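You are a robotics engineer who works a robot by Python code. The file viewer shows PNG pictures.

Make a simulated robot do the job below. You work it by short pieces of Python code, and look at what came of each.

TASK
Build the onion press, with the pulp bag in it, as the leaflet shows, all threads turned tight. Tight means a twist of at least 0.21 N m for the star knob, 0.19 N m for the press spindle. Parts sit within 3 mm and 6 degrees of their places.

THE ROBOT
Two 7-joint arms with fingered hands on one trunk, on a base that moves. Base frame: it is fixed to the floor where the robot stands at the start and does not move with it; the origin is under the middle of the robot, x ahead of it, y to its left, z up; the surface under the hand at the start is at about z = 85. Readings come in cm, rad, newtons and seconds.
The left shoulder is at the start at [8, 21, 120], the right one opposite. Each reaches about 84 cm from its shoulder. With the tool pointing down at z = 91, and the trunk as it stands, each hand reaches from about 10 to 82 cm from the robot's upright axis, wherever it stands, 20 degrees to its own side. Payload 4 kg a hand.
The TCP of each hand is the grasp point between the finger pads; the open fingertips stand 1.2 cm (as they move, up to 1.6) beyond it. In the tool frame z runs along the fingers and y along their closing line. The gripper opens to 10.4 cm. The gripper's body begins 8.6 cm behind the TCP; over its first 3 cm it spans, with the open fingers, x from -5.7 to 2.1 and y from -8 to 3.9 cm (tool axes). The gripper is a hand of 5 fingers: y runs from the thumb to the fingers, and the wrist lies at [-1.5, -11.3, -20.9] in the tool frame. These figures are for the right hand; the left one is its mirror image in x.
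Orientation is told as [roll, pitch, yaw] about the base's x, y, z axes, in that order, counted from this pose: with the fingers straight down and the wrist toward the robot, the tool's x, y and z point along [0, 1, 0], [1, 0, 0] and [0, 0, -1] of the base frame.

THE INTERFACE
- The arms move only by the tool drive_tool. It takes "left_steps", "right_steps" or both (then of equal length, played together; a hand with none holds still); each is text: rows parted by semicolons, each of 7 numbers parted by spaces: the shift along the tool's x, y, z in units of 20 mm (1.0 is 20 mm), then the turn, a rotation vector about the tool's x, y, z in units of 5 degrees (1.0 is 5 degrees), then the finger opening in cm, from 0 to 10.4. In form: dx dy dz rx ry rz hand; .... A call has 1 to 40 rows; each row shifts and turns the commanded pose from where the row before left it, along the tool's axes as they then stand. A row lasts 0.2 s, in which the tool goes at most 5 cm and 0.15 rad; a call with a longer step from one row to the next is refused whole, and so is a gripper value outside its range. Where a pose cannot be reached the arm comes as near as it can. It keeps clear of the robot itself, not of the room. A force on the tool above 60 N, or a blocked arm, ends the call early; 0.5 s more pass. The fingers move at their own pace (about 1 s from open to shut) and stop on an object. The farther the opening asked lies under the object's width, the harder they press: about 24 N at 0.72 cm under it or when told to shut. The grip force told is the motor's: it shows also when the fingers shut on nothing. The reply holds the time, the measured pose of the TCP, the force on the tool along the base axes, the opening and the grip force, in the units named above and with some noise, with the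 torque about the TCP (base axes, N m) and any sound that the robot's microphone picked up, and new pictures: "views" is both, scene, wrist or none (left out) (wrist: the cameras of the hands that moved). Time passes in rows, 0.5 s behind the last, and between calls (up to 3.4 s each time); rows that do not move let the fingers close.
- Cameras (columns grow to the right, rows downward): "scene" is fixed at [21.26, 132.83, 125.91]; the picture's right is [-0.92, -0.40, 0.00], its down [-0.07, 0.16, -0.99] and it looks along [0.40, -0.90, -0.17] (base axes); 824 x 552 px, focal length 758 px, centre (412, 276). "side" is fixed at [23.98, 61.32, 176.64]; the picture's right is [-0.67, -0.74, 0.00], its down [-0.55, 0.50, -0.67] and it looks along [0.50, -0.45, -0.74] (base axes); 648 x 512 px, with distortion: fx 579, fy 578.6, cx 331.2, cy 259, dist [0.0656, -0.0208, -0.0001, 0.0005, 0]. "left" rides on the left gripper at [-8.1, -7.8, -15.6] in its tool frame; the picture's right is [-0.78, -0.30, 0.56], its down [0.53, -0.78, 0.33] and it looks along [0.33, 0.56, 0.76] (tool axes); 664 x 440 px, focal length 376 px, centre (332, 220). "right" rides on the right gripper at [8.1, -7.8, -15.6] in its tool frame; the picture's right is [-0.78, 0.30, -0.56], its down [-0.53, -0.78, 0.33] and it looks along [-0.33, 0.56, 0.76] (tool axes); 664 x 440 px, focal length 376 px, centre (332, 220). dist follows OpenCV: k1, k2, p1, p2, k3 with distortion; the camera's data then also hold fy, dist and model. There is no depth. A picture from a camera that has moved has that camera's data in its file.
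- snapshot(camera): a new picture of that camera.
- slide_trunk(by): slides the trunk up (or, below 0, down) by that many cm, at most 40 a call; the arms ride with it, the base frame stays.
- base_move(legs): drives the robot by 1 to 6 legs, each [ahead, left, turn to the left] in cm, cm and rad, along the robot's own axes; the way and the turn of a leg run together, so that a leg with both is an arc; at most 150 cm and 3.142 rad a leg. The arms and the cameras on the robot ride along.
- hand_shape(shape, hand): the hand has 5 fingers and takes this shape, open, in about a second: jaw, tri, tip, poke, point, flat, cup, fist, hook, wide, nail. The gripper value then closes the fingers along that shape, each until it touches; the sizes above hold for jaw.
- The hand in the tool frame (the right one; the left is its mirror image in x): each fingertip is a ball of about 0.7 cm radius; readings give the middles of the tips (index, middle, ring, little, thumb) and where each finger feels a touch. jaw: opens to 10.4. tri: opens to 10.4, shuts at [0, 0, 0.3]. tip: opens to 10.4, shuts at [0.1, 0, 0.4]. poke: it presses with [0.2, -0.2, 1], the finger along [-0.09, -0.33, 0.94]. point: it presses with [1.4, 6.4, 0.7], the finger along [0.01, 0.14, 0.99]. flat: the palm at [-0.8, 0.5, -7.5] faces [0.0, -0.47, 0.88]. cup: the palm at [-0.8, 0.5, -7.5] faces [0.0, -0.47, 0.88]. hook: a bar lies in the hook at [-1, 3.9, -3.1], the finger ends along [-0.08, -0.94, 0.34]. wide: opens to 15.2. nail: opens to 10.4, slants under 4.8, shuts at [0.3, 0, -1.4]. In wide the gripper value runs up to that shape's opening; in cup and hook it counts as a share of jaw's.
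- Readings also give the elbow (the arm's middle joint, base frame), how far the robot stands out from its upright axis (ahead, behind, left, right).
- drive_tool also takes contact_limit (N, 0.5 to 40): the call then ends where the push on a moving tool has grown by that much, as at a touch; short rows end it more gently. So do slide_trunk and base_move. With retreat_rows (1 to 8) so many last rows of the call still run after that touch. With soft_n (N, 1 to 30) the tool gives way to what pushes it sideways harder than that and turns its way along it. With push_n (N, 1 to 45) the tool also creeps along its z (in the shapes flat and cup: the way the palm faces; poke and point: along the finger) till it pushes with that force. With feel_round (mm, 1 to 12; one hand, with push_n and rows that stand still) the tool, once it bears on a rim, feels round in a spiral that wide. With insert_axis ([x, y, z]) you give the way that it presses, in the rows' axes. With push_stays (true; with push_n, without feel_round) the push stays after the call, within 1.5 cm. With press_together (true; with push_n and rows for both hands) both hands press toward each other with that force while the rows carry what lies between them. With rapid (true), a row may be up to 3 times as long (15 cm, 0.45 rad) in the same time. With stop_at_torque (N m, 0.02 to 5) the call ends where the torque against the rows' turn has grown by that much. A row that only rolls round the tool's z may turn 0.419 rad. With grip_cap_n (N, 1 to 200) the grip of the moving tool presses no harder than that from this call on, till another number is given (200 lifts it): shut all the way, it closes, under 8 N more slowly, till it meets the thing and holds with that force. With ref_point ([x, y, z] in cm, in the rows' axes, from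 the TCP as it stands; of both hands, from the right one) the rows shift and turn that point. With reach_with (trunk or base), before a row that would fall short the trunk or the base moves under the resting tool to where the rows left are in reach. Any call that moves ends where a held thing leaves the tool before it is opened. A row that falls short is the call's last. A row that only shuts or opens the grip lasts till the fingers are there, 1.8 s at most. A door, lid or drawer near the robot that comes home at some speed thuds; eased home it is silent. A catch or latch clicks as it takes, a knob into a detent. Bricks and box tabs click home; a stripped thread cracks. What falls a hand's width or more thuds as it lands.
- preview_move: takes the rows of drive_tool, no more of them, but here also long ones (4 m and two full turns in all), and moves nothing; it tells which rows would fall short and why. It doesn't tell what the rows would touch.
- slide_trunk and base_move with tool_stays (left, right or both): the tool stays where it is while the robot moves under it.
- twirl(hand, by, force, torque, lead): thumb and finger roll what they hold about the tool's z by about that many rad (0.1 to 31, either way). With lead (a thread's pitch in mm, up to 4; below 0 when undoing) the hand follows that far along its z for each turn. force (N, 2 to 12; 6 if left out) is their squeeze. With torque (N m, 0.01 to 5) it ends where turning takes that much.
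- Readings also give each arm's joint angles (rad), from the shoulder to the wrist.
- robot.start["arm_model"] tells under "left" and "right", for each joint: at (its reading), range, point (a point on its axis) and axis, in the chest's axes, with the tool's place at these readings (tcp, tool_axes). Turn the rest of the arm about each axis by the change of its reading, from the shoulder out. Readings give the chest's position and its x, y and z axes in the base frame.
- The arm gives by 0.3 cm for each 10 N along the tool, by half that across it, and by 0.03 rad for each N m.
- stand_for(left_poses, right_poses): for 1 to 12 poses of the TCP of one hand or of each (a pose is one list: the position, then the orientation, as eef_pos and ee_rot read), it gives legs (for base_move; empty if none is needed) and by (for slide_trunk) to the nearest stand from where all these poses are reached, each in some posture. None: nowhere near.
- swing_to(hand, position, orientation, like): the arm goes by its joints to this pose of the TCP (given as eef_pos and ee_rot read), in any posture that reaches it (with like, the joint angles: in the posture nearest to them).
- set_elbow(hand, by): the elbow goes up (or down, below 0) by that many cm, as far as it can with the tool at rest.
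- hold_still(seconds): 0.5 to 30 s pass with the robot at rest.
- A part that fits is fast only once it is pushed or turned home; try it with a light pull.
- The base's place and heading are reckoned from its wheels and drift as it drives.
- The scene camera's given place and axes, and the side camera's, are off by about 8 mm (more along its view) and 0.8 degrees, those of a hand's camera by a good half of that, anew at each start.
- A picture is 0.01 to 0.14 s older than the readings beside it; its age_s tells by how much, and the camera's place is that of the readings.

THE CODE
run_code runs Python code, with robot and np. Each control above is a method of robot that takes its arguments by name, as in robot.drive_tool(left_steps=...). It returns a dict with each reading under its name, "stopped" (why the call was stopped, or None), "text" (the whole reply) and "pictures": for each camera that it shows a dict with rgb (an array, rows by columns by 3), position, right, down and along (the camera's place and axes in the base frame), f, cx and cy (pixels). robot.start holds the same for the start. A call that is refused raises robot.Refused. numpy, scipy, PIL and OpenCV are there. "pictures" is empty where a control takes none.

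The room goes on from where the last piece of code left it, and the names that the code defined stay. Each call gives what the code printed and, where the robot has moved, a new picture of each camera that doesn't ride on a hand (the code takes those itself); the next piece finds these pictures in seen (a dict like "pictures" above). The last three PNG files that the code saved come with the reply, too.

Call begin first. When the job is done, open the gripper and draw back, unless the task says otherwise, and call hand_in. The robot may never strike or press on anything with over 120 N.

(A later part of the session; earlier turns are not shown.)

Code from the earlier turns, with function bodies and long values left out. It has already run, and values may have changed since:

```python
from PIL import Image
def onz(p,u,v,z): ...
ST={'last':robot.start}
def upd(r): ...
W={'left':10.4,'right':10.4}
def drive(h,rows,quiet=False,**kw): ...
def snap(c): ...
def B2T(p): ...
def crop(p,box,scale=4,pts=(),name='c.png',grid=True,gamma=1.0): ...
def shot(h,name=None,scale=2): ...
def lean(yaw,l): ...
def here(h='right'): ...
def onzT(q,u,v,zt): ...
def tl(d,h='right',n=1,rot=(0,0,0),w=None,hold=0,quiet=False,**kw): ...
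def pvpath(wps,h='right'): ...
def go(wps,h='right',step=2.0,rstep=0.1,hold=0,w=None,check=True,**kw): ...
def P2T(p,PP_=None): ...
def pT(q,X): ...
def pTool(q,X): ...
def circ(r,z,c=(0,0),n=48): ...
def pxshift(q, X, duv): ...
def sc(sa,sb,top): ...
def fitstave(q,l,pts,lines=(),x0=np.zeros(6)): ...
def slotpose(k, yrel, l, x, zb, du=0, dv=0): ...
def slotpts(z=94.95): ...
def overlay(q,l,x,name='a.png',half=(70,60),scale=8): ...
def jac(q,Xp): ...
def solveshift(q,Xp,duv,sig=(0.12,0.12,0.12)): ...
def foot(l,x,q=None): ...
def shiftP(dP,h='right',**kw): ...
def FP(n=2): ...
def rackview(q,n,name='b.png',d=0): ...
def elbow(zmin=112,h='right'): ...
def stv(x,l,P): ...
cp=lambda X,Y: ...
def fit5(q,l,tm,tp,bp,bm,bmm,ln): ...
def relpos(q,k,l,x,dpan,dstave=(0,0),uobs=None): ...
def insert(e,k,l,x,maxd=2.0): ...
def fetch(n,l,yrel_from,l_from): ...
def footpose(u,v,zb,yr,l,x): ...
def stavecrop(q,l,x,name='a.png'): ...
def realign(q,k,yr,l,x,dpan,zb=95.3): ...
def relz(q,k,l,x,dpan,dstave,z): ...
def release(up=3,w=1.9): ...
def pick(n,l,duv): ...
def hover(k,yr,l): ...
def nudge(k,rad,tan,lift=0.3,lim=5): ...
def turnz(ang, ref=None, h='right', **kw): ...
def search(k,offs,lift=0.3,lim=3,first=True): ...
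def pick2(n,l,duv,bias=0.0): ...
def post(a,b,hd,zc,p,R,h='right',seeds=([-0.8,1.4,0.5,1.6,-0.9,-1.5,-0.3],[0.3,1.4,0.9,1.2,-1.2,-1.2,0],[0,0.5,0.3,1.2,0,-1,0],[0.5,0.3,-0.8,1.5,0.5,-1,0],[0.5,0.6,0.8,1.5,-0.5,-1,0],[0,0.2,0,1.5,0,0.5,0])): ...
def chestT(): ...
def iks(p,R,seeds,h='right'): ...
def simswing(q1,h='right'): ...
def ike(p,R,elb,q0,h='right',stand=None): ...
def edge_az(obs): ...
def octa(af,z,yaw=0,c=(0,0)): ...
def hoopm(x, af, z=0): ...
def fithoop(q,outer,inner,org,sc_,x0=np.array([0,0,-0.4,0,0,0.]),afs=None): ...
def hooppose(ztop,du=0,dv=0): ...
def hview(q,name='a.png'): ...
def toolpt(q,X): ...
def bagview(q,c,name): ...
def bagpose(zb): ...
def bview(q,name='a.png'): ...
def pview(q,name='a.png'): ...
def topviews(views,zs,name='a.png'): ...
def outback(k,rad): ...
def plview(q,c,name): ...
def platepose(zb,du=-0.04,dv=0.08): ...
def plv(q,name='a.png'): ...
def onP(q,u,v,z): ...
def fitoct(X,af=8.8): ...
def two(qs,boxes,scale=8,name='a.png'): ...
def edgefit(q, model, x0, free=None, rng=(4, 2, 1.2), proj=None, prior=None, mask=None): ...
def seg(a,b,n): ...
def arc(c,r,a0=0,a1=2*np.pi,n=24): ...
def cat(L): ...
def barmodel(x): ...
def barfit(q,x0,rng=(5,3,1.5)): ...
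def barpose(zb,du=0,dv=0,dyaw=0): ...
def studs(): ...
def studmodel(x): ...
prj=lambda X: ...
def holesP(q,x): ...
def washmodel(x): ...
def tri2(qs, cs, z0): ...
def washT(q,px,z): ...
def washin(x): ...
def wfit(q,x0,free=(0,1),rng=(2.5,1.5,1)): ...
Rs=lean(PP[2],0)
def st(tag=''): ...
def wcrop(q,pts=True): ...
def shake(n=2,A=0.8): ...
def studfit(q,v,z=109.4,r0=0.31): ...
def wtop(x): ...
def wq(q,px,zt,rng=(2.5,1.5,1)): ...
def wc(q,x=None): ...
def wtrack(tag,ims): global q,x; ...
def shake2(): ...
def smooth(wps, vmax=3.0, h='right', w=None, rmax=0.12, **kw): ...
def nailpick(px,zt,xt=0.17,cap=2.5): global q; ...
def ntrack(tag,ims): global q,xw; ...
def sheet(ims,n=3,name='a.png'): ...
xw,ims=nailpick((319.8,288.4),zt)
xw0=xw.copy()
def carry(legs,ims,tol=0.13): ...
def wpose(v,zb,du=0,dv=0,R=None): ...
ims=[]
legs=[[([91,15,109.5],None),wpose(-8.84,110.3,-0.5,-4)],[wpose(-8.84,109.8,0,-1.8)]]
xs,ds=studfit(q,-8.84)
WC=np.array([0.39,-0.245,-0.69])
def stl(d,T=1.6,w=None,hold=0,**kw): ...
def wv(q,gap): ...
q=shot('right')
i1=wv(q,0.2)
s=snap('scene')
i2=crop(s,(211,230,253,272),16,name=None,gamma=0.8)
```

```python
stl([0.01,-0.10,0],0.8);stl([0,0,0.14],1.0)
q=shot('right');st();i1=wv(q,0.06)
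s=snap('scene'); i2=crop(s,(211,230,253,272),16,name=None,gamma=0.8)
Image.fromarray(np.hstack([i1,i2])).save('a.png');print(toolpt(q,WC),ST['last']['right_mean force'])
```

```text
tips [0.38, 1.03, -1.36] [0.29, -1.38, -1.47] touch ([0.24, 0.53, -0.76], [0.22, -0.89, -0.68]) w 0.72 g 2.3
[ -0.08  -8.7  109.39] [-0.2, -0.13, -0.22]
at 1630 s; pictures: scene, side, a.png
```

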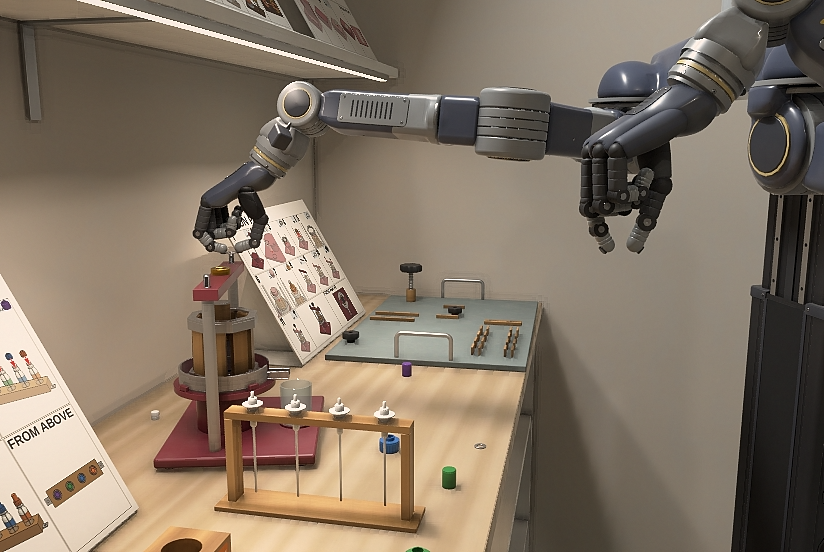

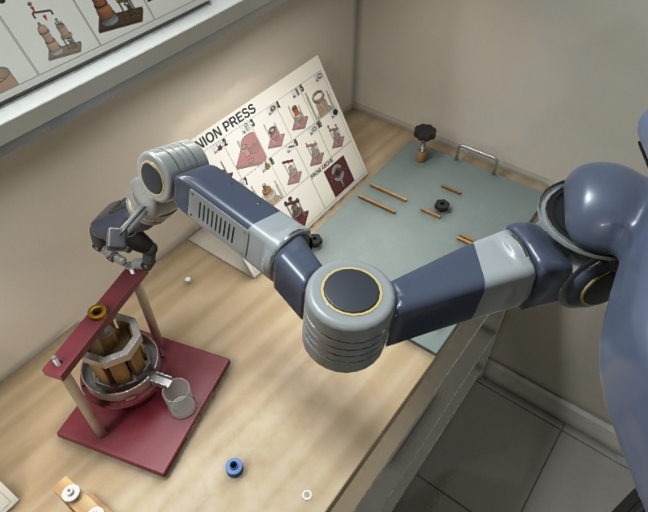

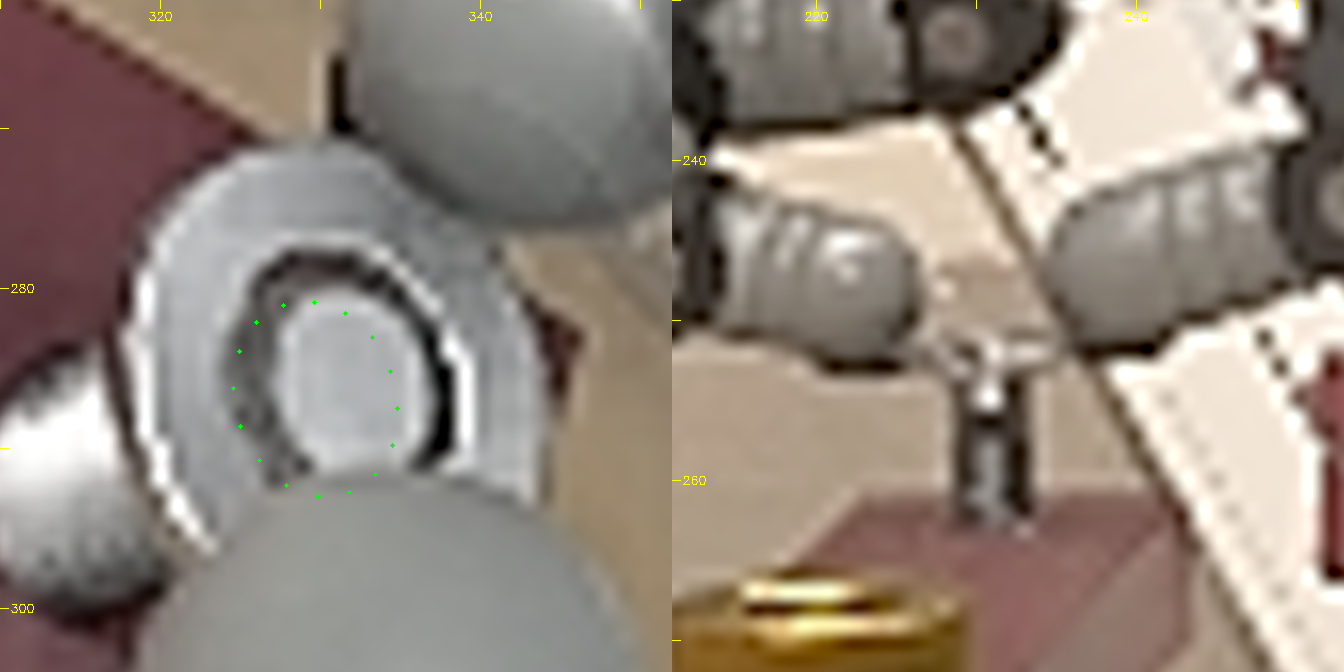

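```python
stl([-0.05,0.03,0],0.8);r=stl([0,0,0.3],2.0,contact_limit=2.0)
q=shot('right');st();i1=wv(q,-0.3)
s=snap('scene'); i2=crop(s,(211,230,253,272),16,name=None,gamma=0.8)
Image.fromarray(np.hstack([i1,i2])).save('a.png');print(toolpt(q,WC),ST['last']['right_mean force'])
```

```text
tips [0.38, 1.03, -1.36] [0.29, -1.38, -1.47] touch ([0.15, 0.45, -0.72], [0.21, -0.99, -0.75]) w 0.72 g 2.5
[ -0.07  -8.83 109.2 ] [0.17, 0.24, -0.54]
at 1634 s; pictures: scene, side, a.png
```

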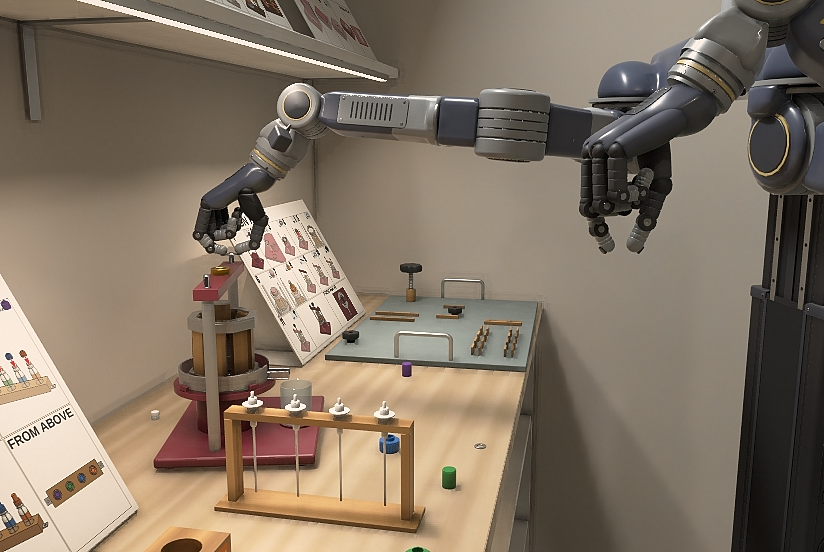

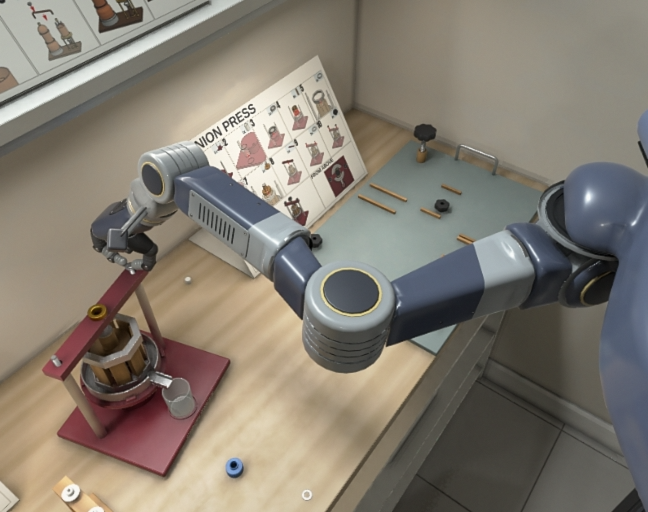

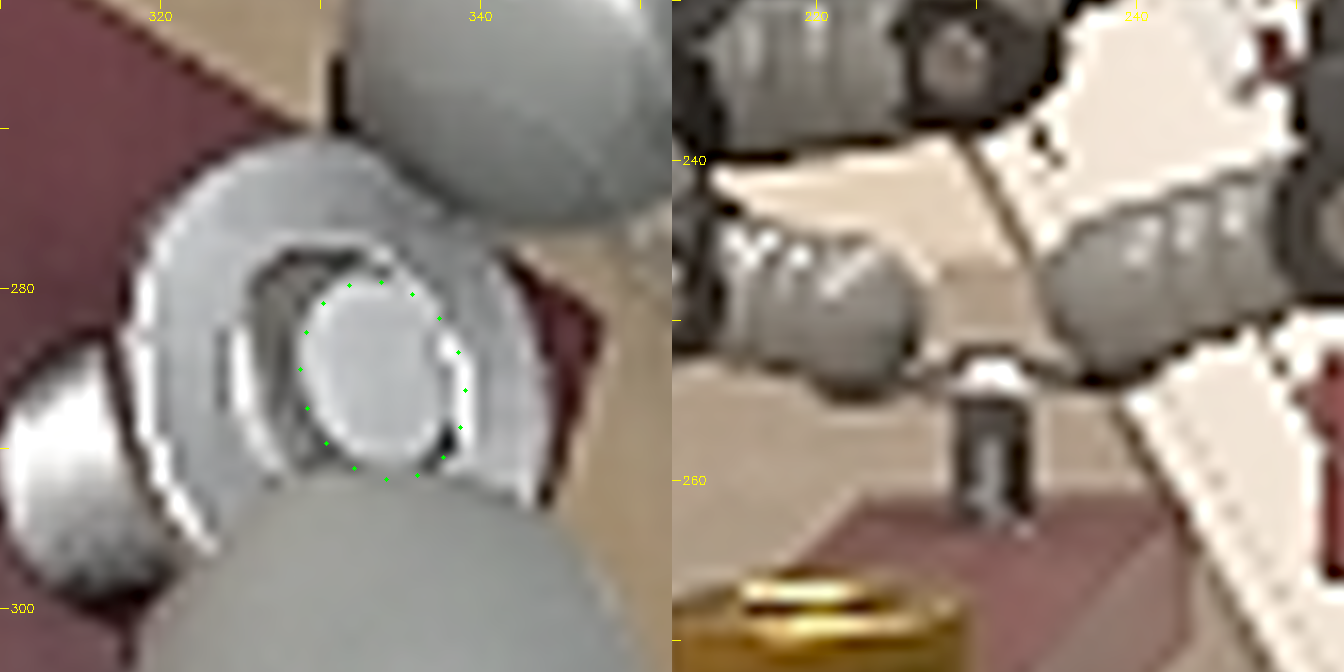

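```python
r=stl([0,0,1.0],3.0,contact_limit=2.0);st();print(here()[0])
r=drive('right',[[0,0,0,0,0,0,w] for w in (1.2,1.6,2.0,2.4,2.4,2.4)],quiet=True)
stl([0,0,-2.5],1.6)
tl([-2,0,0],n=2,hold=1,quiet=True)
q=shot('right');i1=crop(q,(245,235,335,325),8,name=None,gamma=0.9)
s=snap('scene'); i2=crop(s,(208,235,253,280),16,name=None,gamma=0.8)
Image.fromarray(np.hstack([i1,i2])).save('a.png')
```

```text
tips [0.38, 1.03, -1.36] [0.29, -1.38, -1.47] touch ([0.3, 0.43, -0.62], [0.19, -1.04, -0.64]) w 0.71 g 1.8
[ 96.69  24.72 107.54]
at 1642 s; pictures: scene, side, a.png
```

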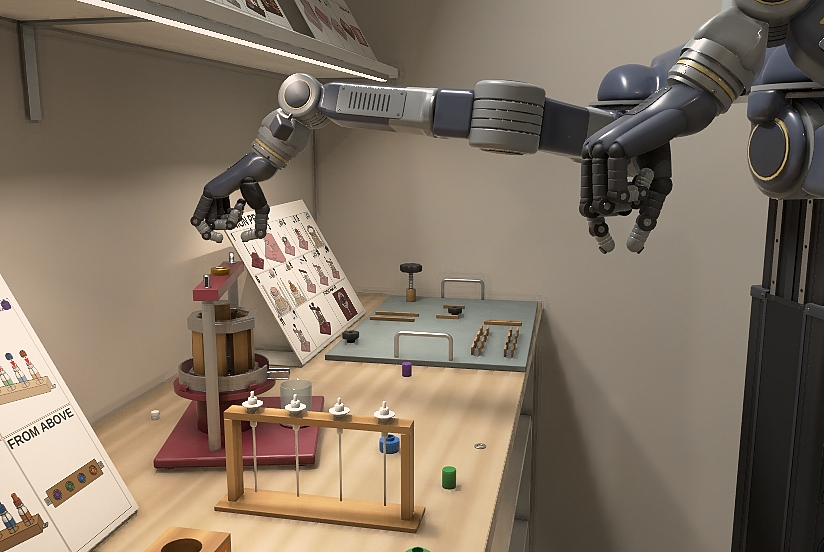

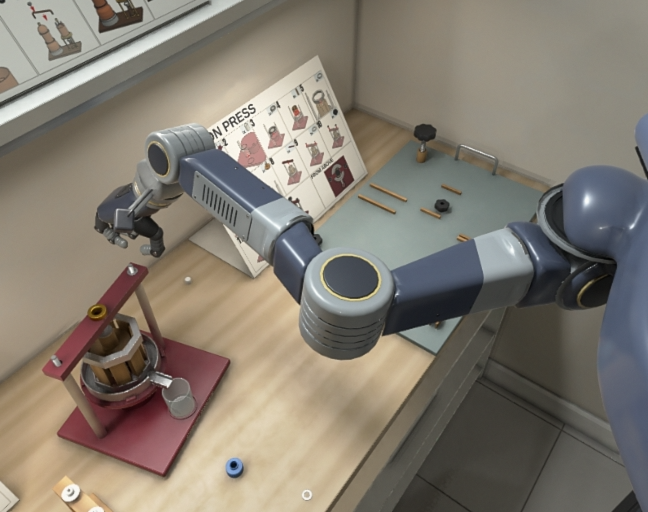

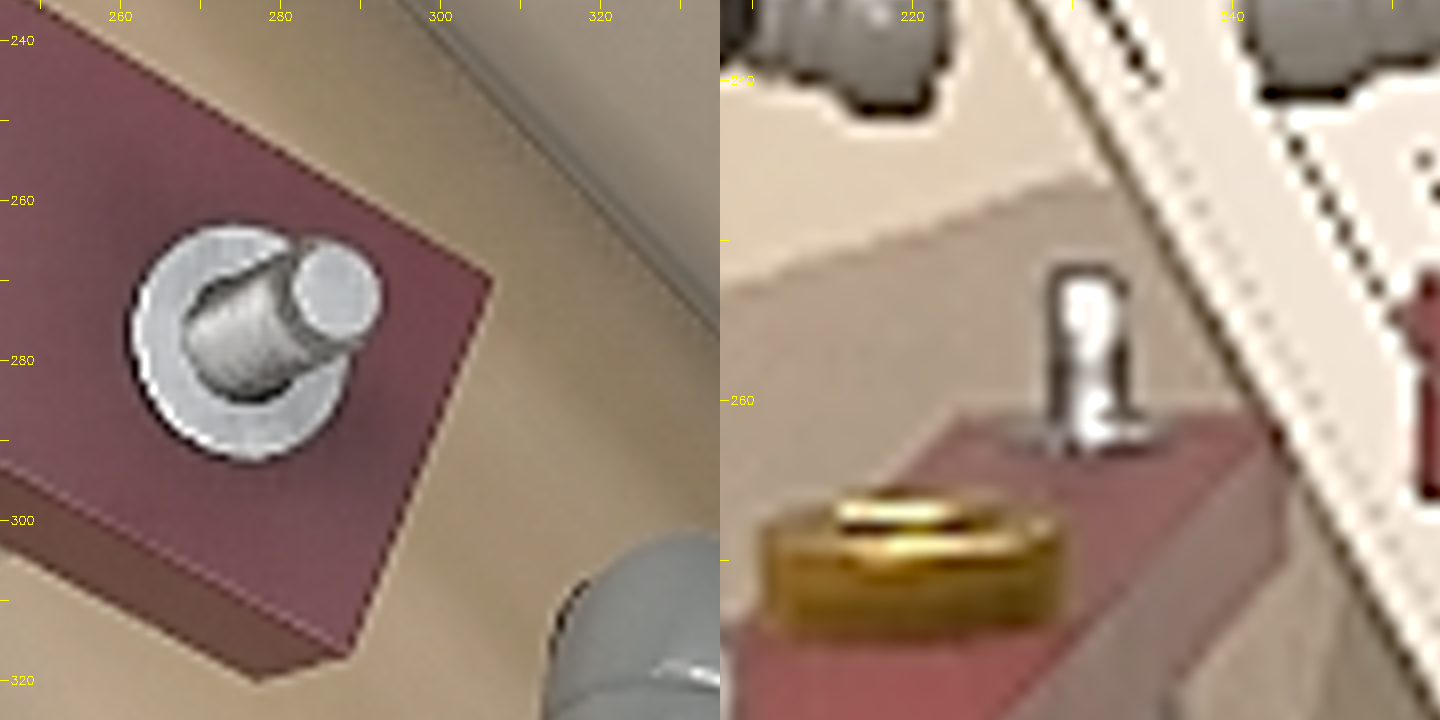

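```python
s=snap('scene')
for nm,px,z in (('washer',(480,446),85.3),('green',(449,485),85.2),('blue',(389,450),85.2)): print(nm,B2T(onz(s,*px,z)))
for yw in (0,0.3,0.6):
    print(yw);pvpath([(np.array([85,18,110.]),Rs),(np.array([68,22,100.]),lean(yw,0)),(np.array([59.3,29.5,92.]),lean(yw,0)),(np.array([59.3,29.5,84.3]),lean(yw,0))],'right')
```

```text
washer [59.32 27.56 85.3 ]
green [61.56 40.17 85.2 ]
blue [71.23 31.26 85.2 ]
0
every row is in reach
0.3
every row is in reach
0.6
every row is in reach
at 1642 s; pictures: scene, side
```

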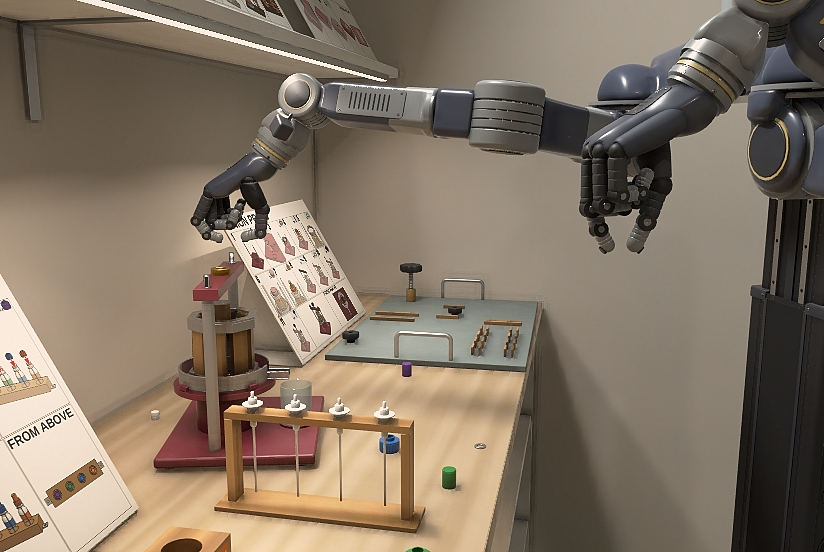

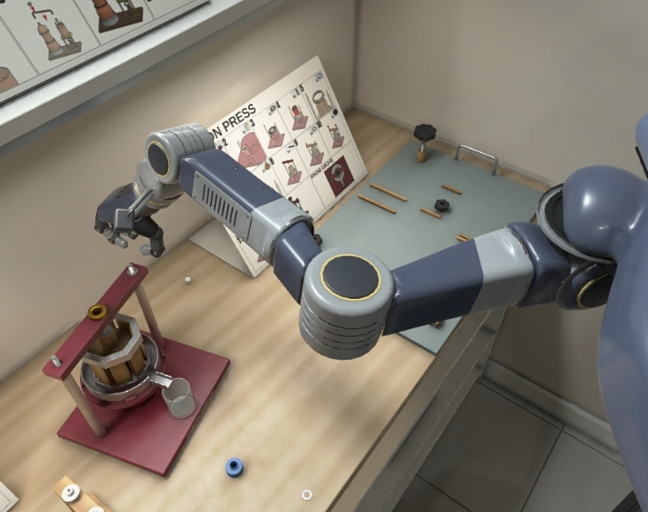

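```python
Rn=lean(0.28,0)
r=go([(np.array([85,18,110.]),Rs),(np.array([68,22,100.]),Rn),(np.array([59.3,29.0,90.]),Rn)],hold=3,w=2.6,quiet=True)
elbow(110)
q=shot('right','a.png')
```

```text
every row is in reach
joints [-1.798, 1.449, 2.061, 1.948, -1.112, -0.539, -0.22] elbow [ 20.94  21.79 122.59]
at 1649 s; pictures: scene, side, a.png
```

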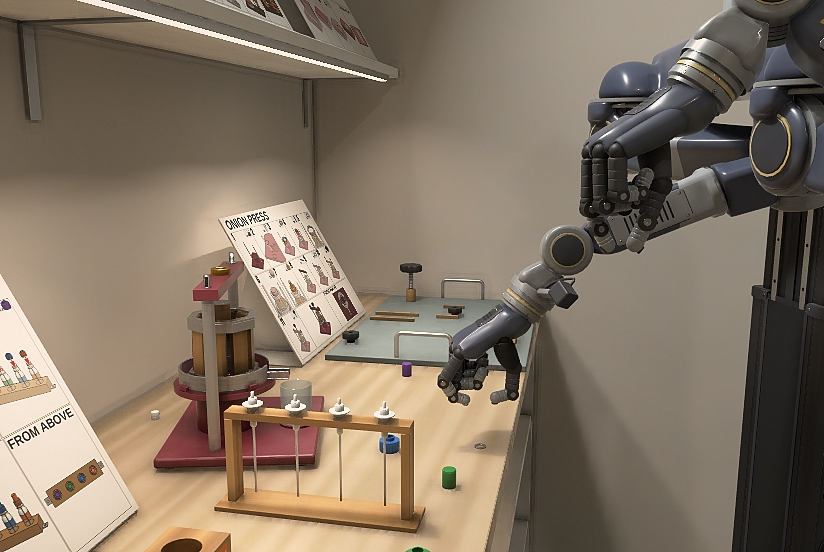

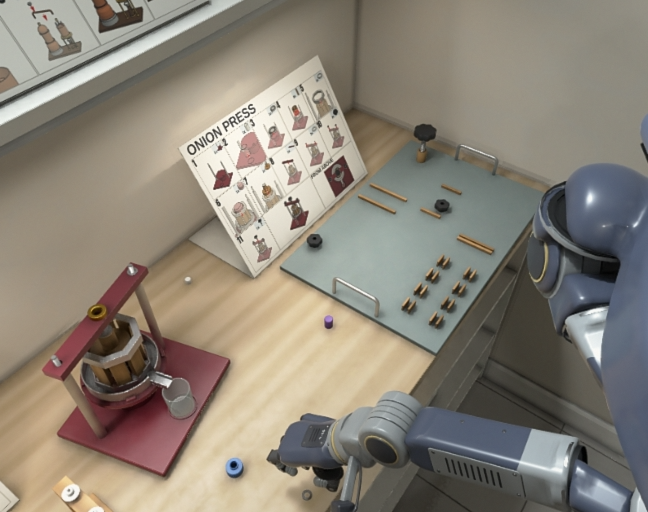

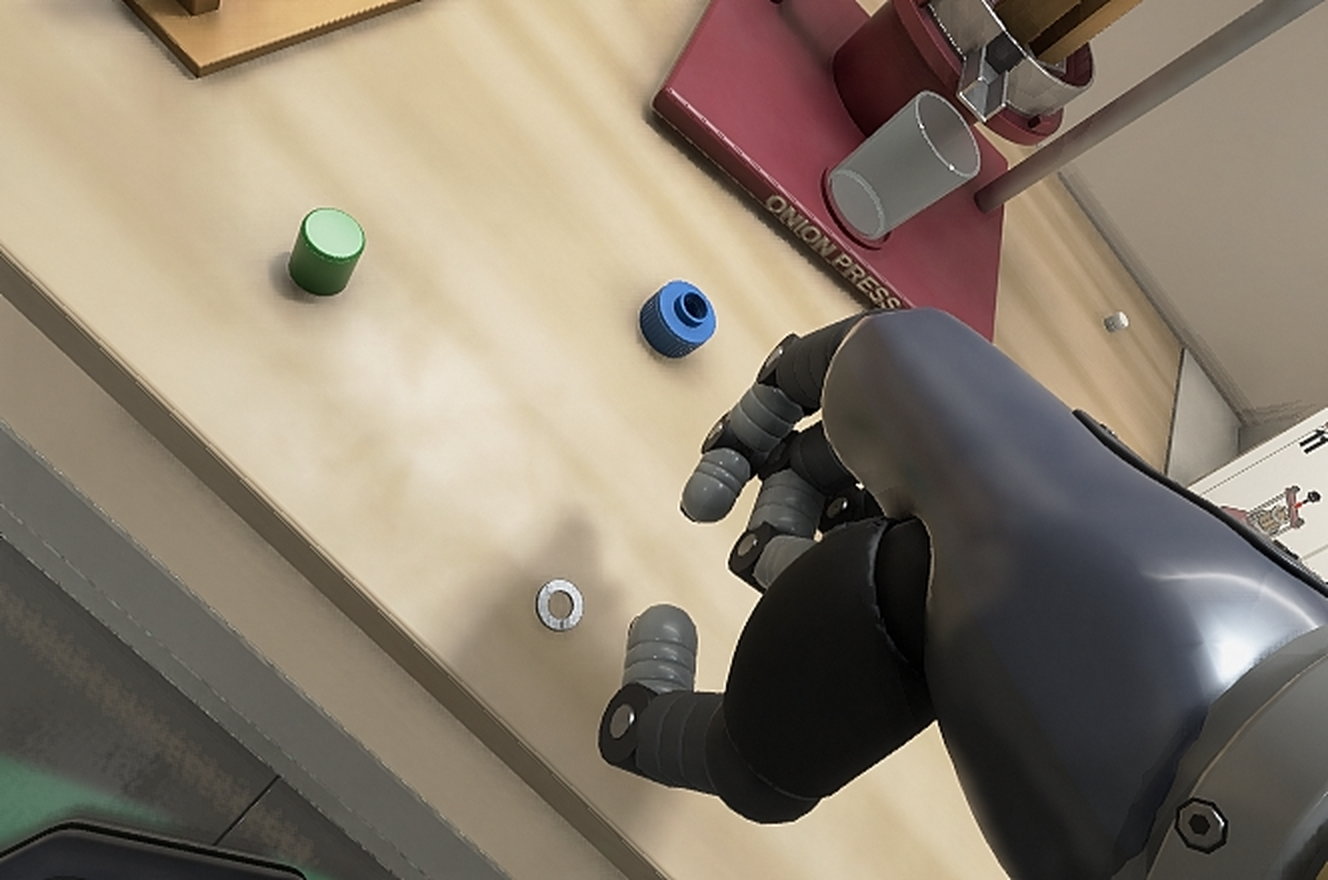

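```python
wp=B2T(onz(q,280,302.4,85.22));print(wp)
Rn=lean(0.0,0)
go([(wp+[0,0,0.65]-Rn@[0.2,0,0],Rn)],step=0.8,hold=3,quiet=True)
q=shot('right');_=crop(q,(280,220,400,340),9,name='a.png',gamma=1.0,pts=pT(q,wp));print(ST['last']['right_joint angles'],B2T(ST['last']['right_elbow']))
px=tuple(pT(q,wp)[0]);zt=here()[0][2]-85.22;x=wq(q,px,zt,rng=(4,2,1));print(px,zt)
```

```text
[59.2  29.53 85.22]
every row is in reach
[-1.756, 1.41, 2.182, 1.754, -1.66, -0.412, 0.583] [ 22.15  22.45 121.98]
w [0.192, -0.003, 0.51] 0.3 37
(np.float64(322.1029325989846), np.float64(285.26535771688515)) 0.5099999999999909
at 1651 s; pictures: scene, side, a.png
```

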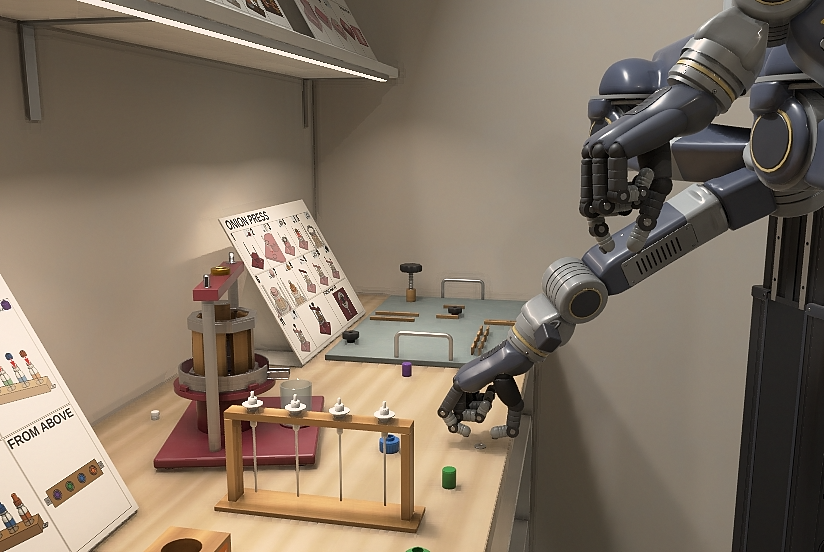

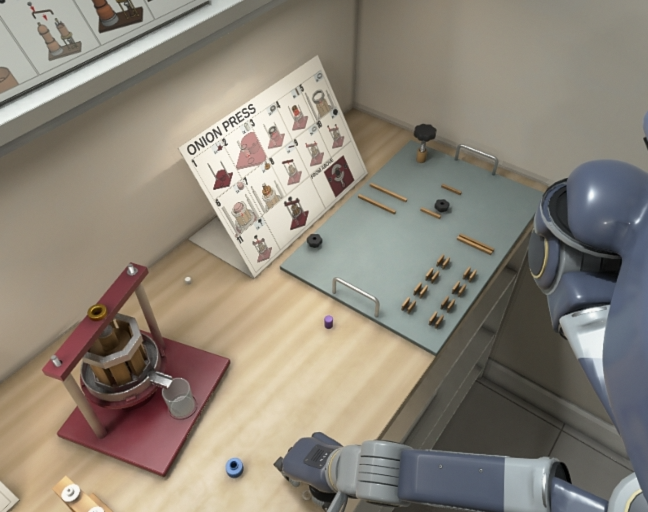

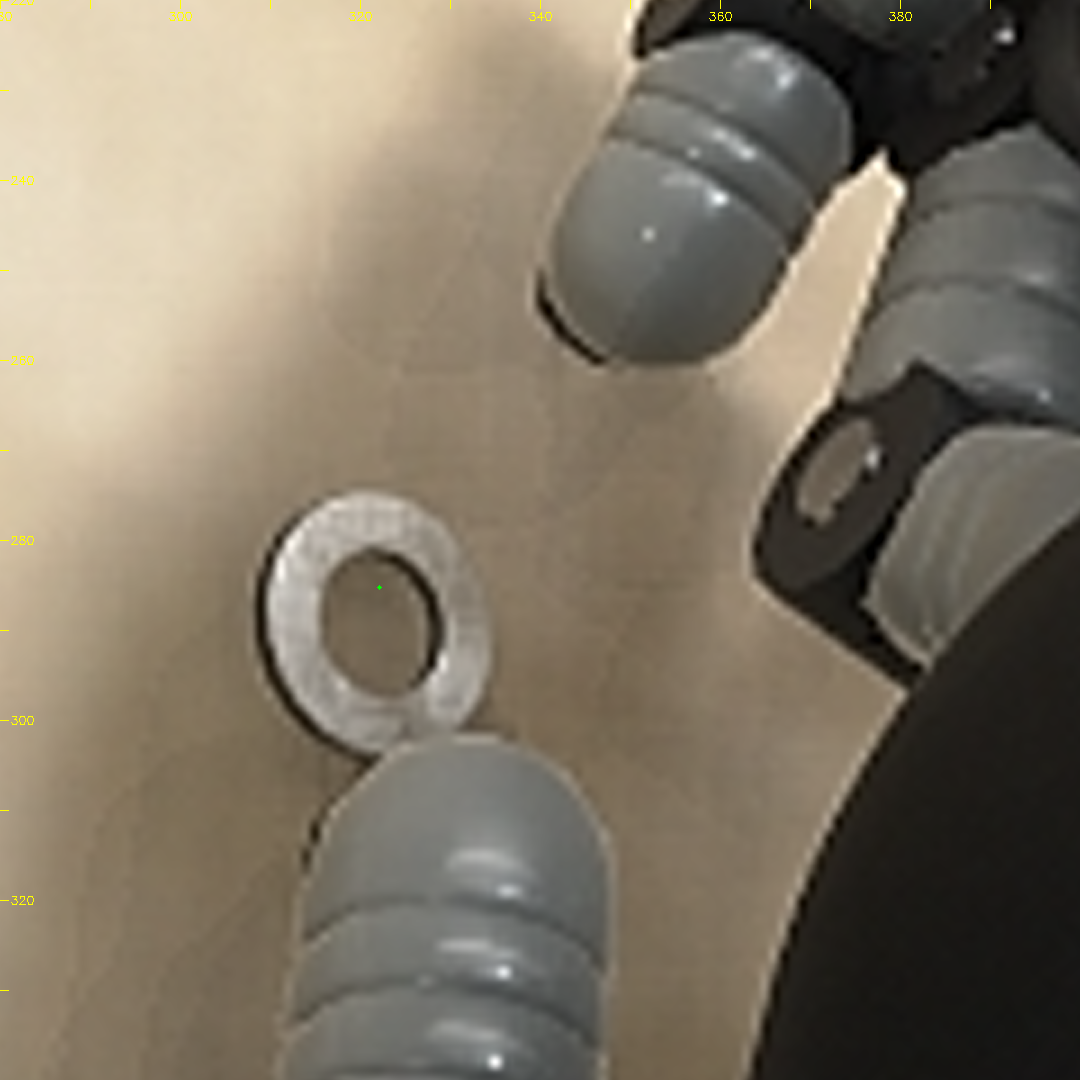

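```python
xw,ims=nailpick((322,289),zt)
xw0=xw.copy()
if ST['last'].get('right_touch') is not None:
    p0=here()[0]
    ok=carry([[(p0+[5,-2,0.1],lean(0.2,0))],[(np.r_[72,23,p0[2]+0.3],Rs)]],ims)
sheet(ims,4)
```

```text
w [0.191, -0.004, 0.51] 0.28 37
right pos [51.92 40.79 84.34] rot [-0.001, -0.004, 0.21] F [0.5, -0.1, -0.5] T [0.01, -0.01, -0.01] w 2.57 g 0.1 stop stopped in row 11 (right hand): the force on the tool changed by as much as was asked; the commanded pose now lies on the row's line, as far along as the tool got
   > right_touch: [[0.68, 1.51, -0.65], -, -, -, -]
   > right joints allow a turn about the tool's z of: [2.618, 0.0]
   > stopped in row 11 (right hand): the force on the tool changed by as much as was asked; the commanded pose now lies on the row's line, as far along as the tool got
down tips [0.2, 2.05, -1.29] [0.35, -1.96, -1.46] touch ([0.68, 1.51, -0.65], None) w 2.57 g 0.1
w [0.16, -0.049, -0.84] 0.24 38
shut tips [0.22, 1.01, -1.34] [0.26, -1.54, -1.45] touch ([0.24, 0.69, -0.67], [-0.01, -0.84, -0.67]) w 0.84 g 2.8
lift tips [0.28, 0.99, -1.28] [0.26, -1.54, -1.45] touch ([0.11, 0.59, -0.7], [-0.04, -0.8, -0.68]) w 0.8 g 2.4
wash [0.196, -0.236, -0.78, 0.0, 0.0, 0.81, 0.43] 0.22 30
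leg tips [0.28, 0.99, -1.28] [0.26, -1.54, -1.45] touch ([0.12, 0.57, -0.69], [-0.01, -0.87, -0.7]) w 0.8 g 1.7
wash [0.223, -0.225, -0.78, 0.0, 0.0, 0.81, 0.43] 0.24 31
   at [64.13 27.27 85.22] [-1.662, 1.218, 2.093, 1.799, -0.915, -0.546, -0.232]
leg tips [0.28, 1.05, -1.31] [0.22, -1.39, -1.5] touch ([-0.16, 0.68, -0.74], [0.02, -0.91, -0.73]) w 0.8 g 2.6
wash [0.204, -0.223, -0.78, 0.0, 0.0, 0.81, 0.43] 0.25 30
   at [72.03 22.82 85.19] [-1.408, 1.014, 1.915, 1.773, -0.627, -0.817, -0.546]
at 1669 s; pictures: scene, side, a.png
```

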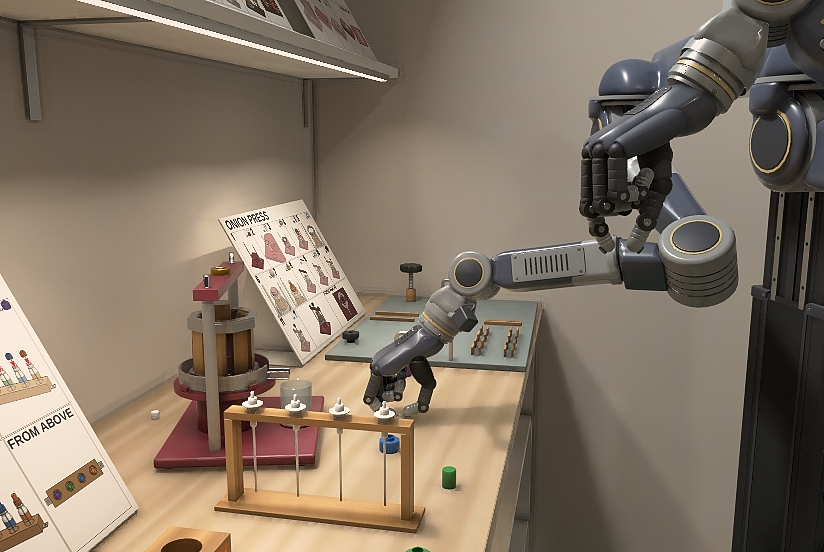

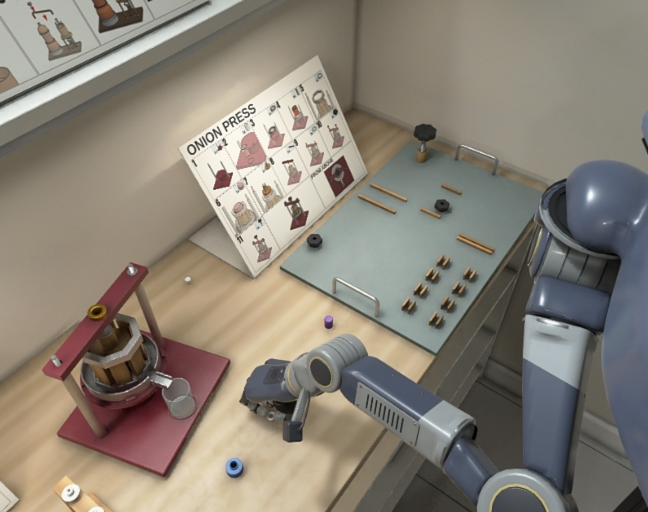

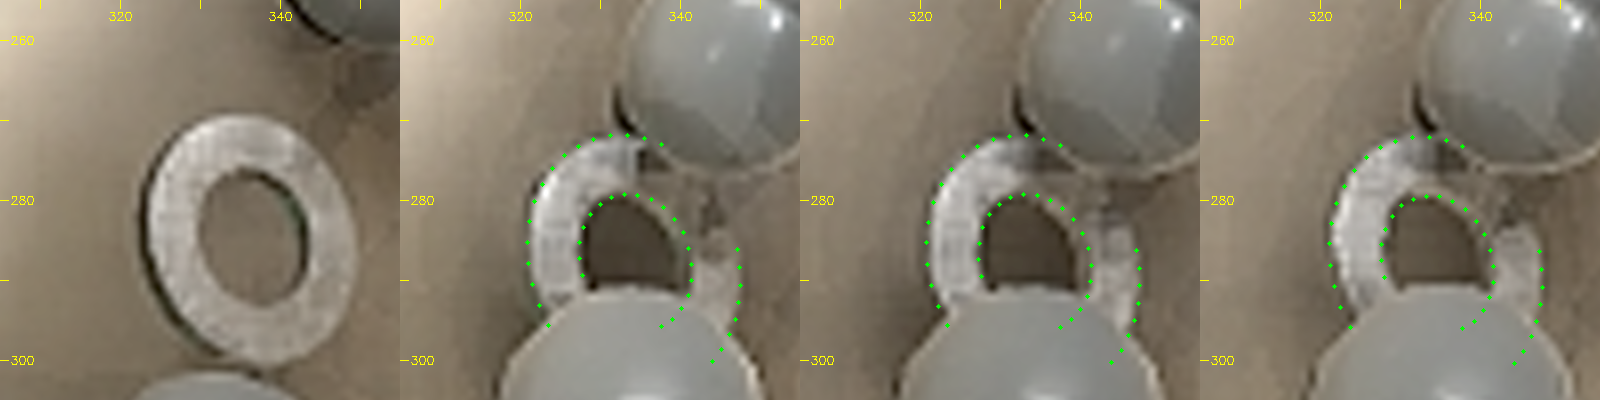

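```python
WC=np.array([xw[0]-0.02,xw[1]+0.04,-0.70])
ims=[]
legs=[[([74,24,92],None),([75,28,99],Rs)],[([76,33,107],None),(P2T([-12,9,110.3]),Rs)],[wpose(8.84,110.2,-3,0),wpose(8.84,109.85,0,-1.8)]]
pvpath([l[-1] for l in legs],'right')
ok=carry(legs,ims)
if ok:
    upd(robot.hold_still(seconds=0.5));q=shot('right')
    xs,ds=studfit(q,8.84)
    _=crop(q,(270,235,370,315),12,np.vstack([pTool(q,circ(0.8,WC[2],WC[:2],24)),pTool(q,circ(0.42,WC[2],WC[:2],16)),pT(q,P2T(circ(0.31,109.4,xs[:2],12)))]),name='a.png',gamma=0.8)
    s=snap('scene'); _=crop(s,(170,240,250,300),14,name='c.png',gamma=0.8)
else: sheet(ims)
```

```text
every row is in reach
leg tips [0.28, 1.05, -1.31] [0.28, -1.42, -1.57] touch ([0.3, 0.59, -0.75], [0.08, -0.81, -0.69]) w 0.85 g 2.4
wash [0.321, -0.158, -0.78, 0.0, 0.0, 0.81, 0.43] 0.3 29
   at [75.   28.1  98.92] [-1.285, 1.314, 1.581, 1.765, -1.066, -1.012, -0.415]
SHIFTED
at 1676 s; pictures: scene, side, a.png
```

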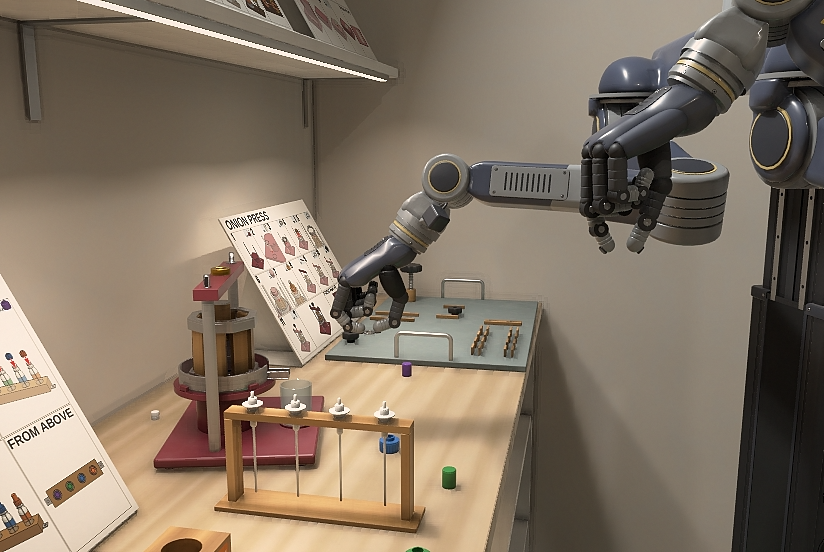

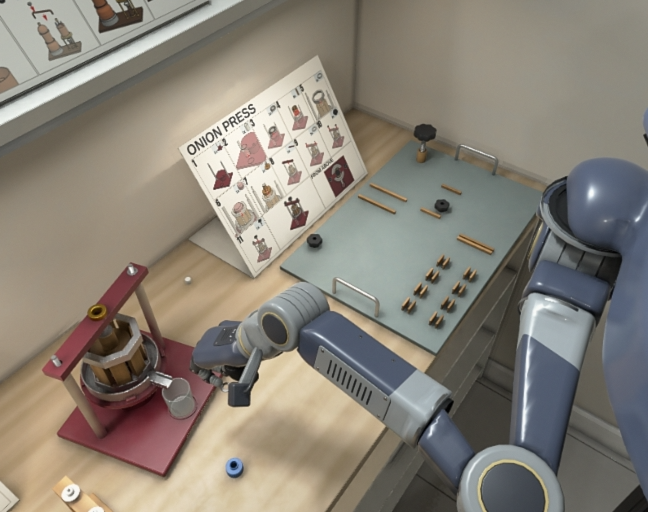

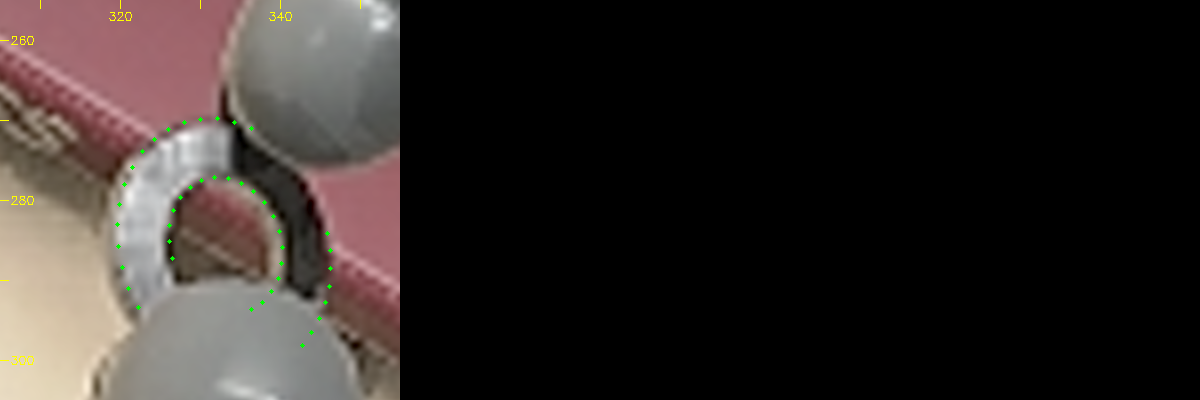

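```python
def carry(legs,ims,tol=0.13,vmax=3.0):
    for lg in legs:
        r=smooth(lg,vmax=vmax)
        ntrack('leg',ims);print('   at',here()[0],ST['last']['right_joint angles'])
        if r['stopped'] or ST['last'].get('right_touch') is None: print('LOST');return False
        if np.hypot(*(xw-xw0)[:2])>tol: print('SHIFTED');return False
    return True
xw0=xw.copy();WC=np.array([xw[0]-0.02,xw[1]+0.04,-0.71])
ims=[]
legs=[[([77,35,104],Rs)],[([79,39,108],None),(P2T([-10,9,110.0]),Rs)],[wpose(8.84,110.2,-3,0),wpose(8.84,109.85,0,-1.8)]]
ok=carry(legs,ims,vmax=2.0)
if ok:
    upd(robot.hold_still(seconds=0.5));q=shot('right')
    xs,ds=studfit(q,8.84)
    _=crop(q,(270,235,370,315),12,np.vstack([pTool(q,circ(0.8,WC[2],WC[:2],24)),pTool(q,circ(0.42,WC[2],WC[:2],16)),pT(q,P2T(circ(0.31,109.4,xs[:2],12)))]),name='a.png',gamma=0.8)
    s=snap('scene'); _=crop(s,(170,240,250,300),14,name='c.png',gamma=0.8)
else: sheet(ims)
```

```text
leg tips [0.28, 1.05, -1.31] [0.28, -1.42, -1.57] touch ([-0.01, 0.52, -0.86], [0.14, -0.98, -0.85]) w 0.9 g 2.6
wash [0.281, -0.105, -0.78, 0.0, 0.0, 0.81, 0.43] 0.16 26
   at [ 76.89  34.97 104.04] [-1.225, 1.424, 1.449, 1.518, -1.309, -1.042, -0.171]
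leg tips [0.38, 1.15, -1.23] [0.28, -1.42, -1.57] touch ([0.1, 0.58, -0.7], [0.08, -0.87, -0.78]) w 0.89 g 2.3
wash [0.318, -0.126, -0.78, 0.0, 0.0, 0.81, 0.43] 0.26 21
   at [ 81.79  39.51 109.86] [-1.03, 1.553, 1.339, 1.18, -1.45, -1.129, -0.019]
leg tips [0.38, 1.15, -1.23] [0.28, -1.42, -1.57] touch ([0.1, 0.63, -0.7], [0.08, -0.94, -0.73]) w 0.89 g 2.9
wash [0.299, -0.181, -0.78, 0.0, 0.0, 0.81, 0.43] 0.25 32
   at [ 92.15  40.07 109.51] [-0.651, 1.559, 1.306, 0.684, -1.433, -1.084, 0.124]
stud [  0.1    8.72 109.4    0.31] 0.13 20 tool [ 1.95 -0.08  0.06]
at 1698 s; pictures: scene, side, a.png, c.png
```

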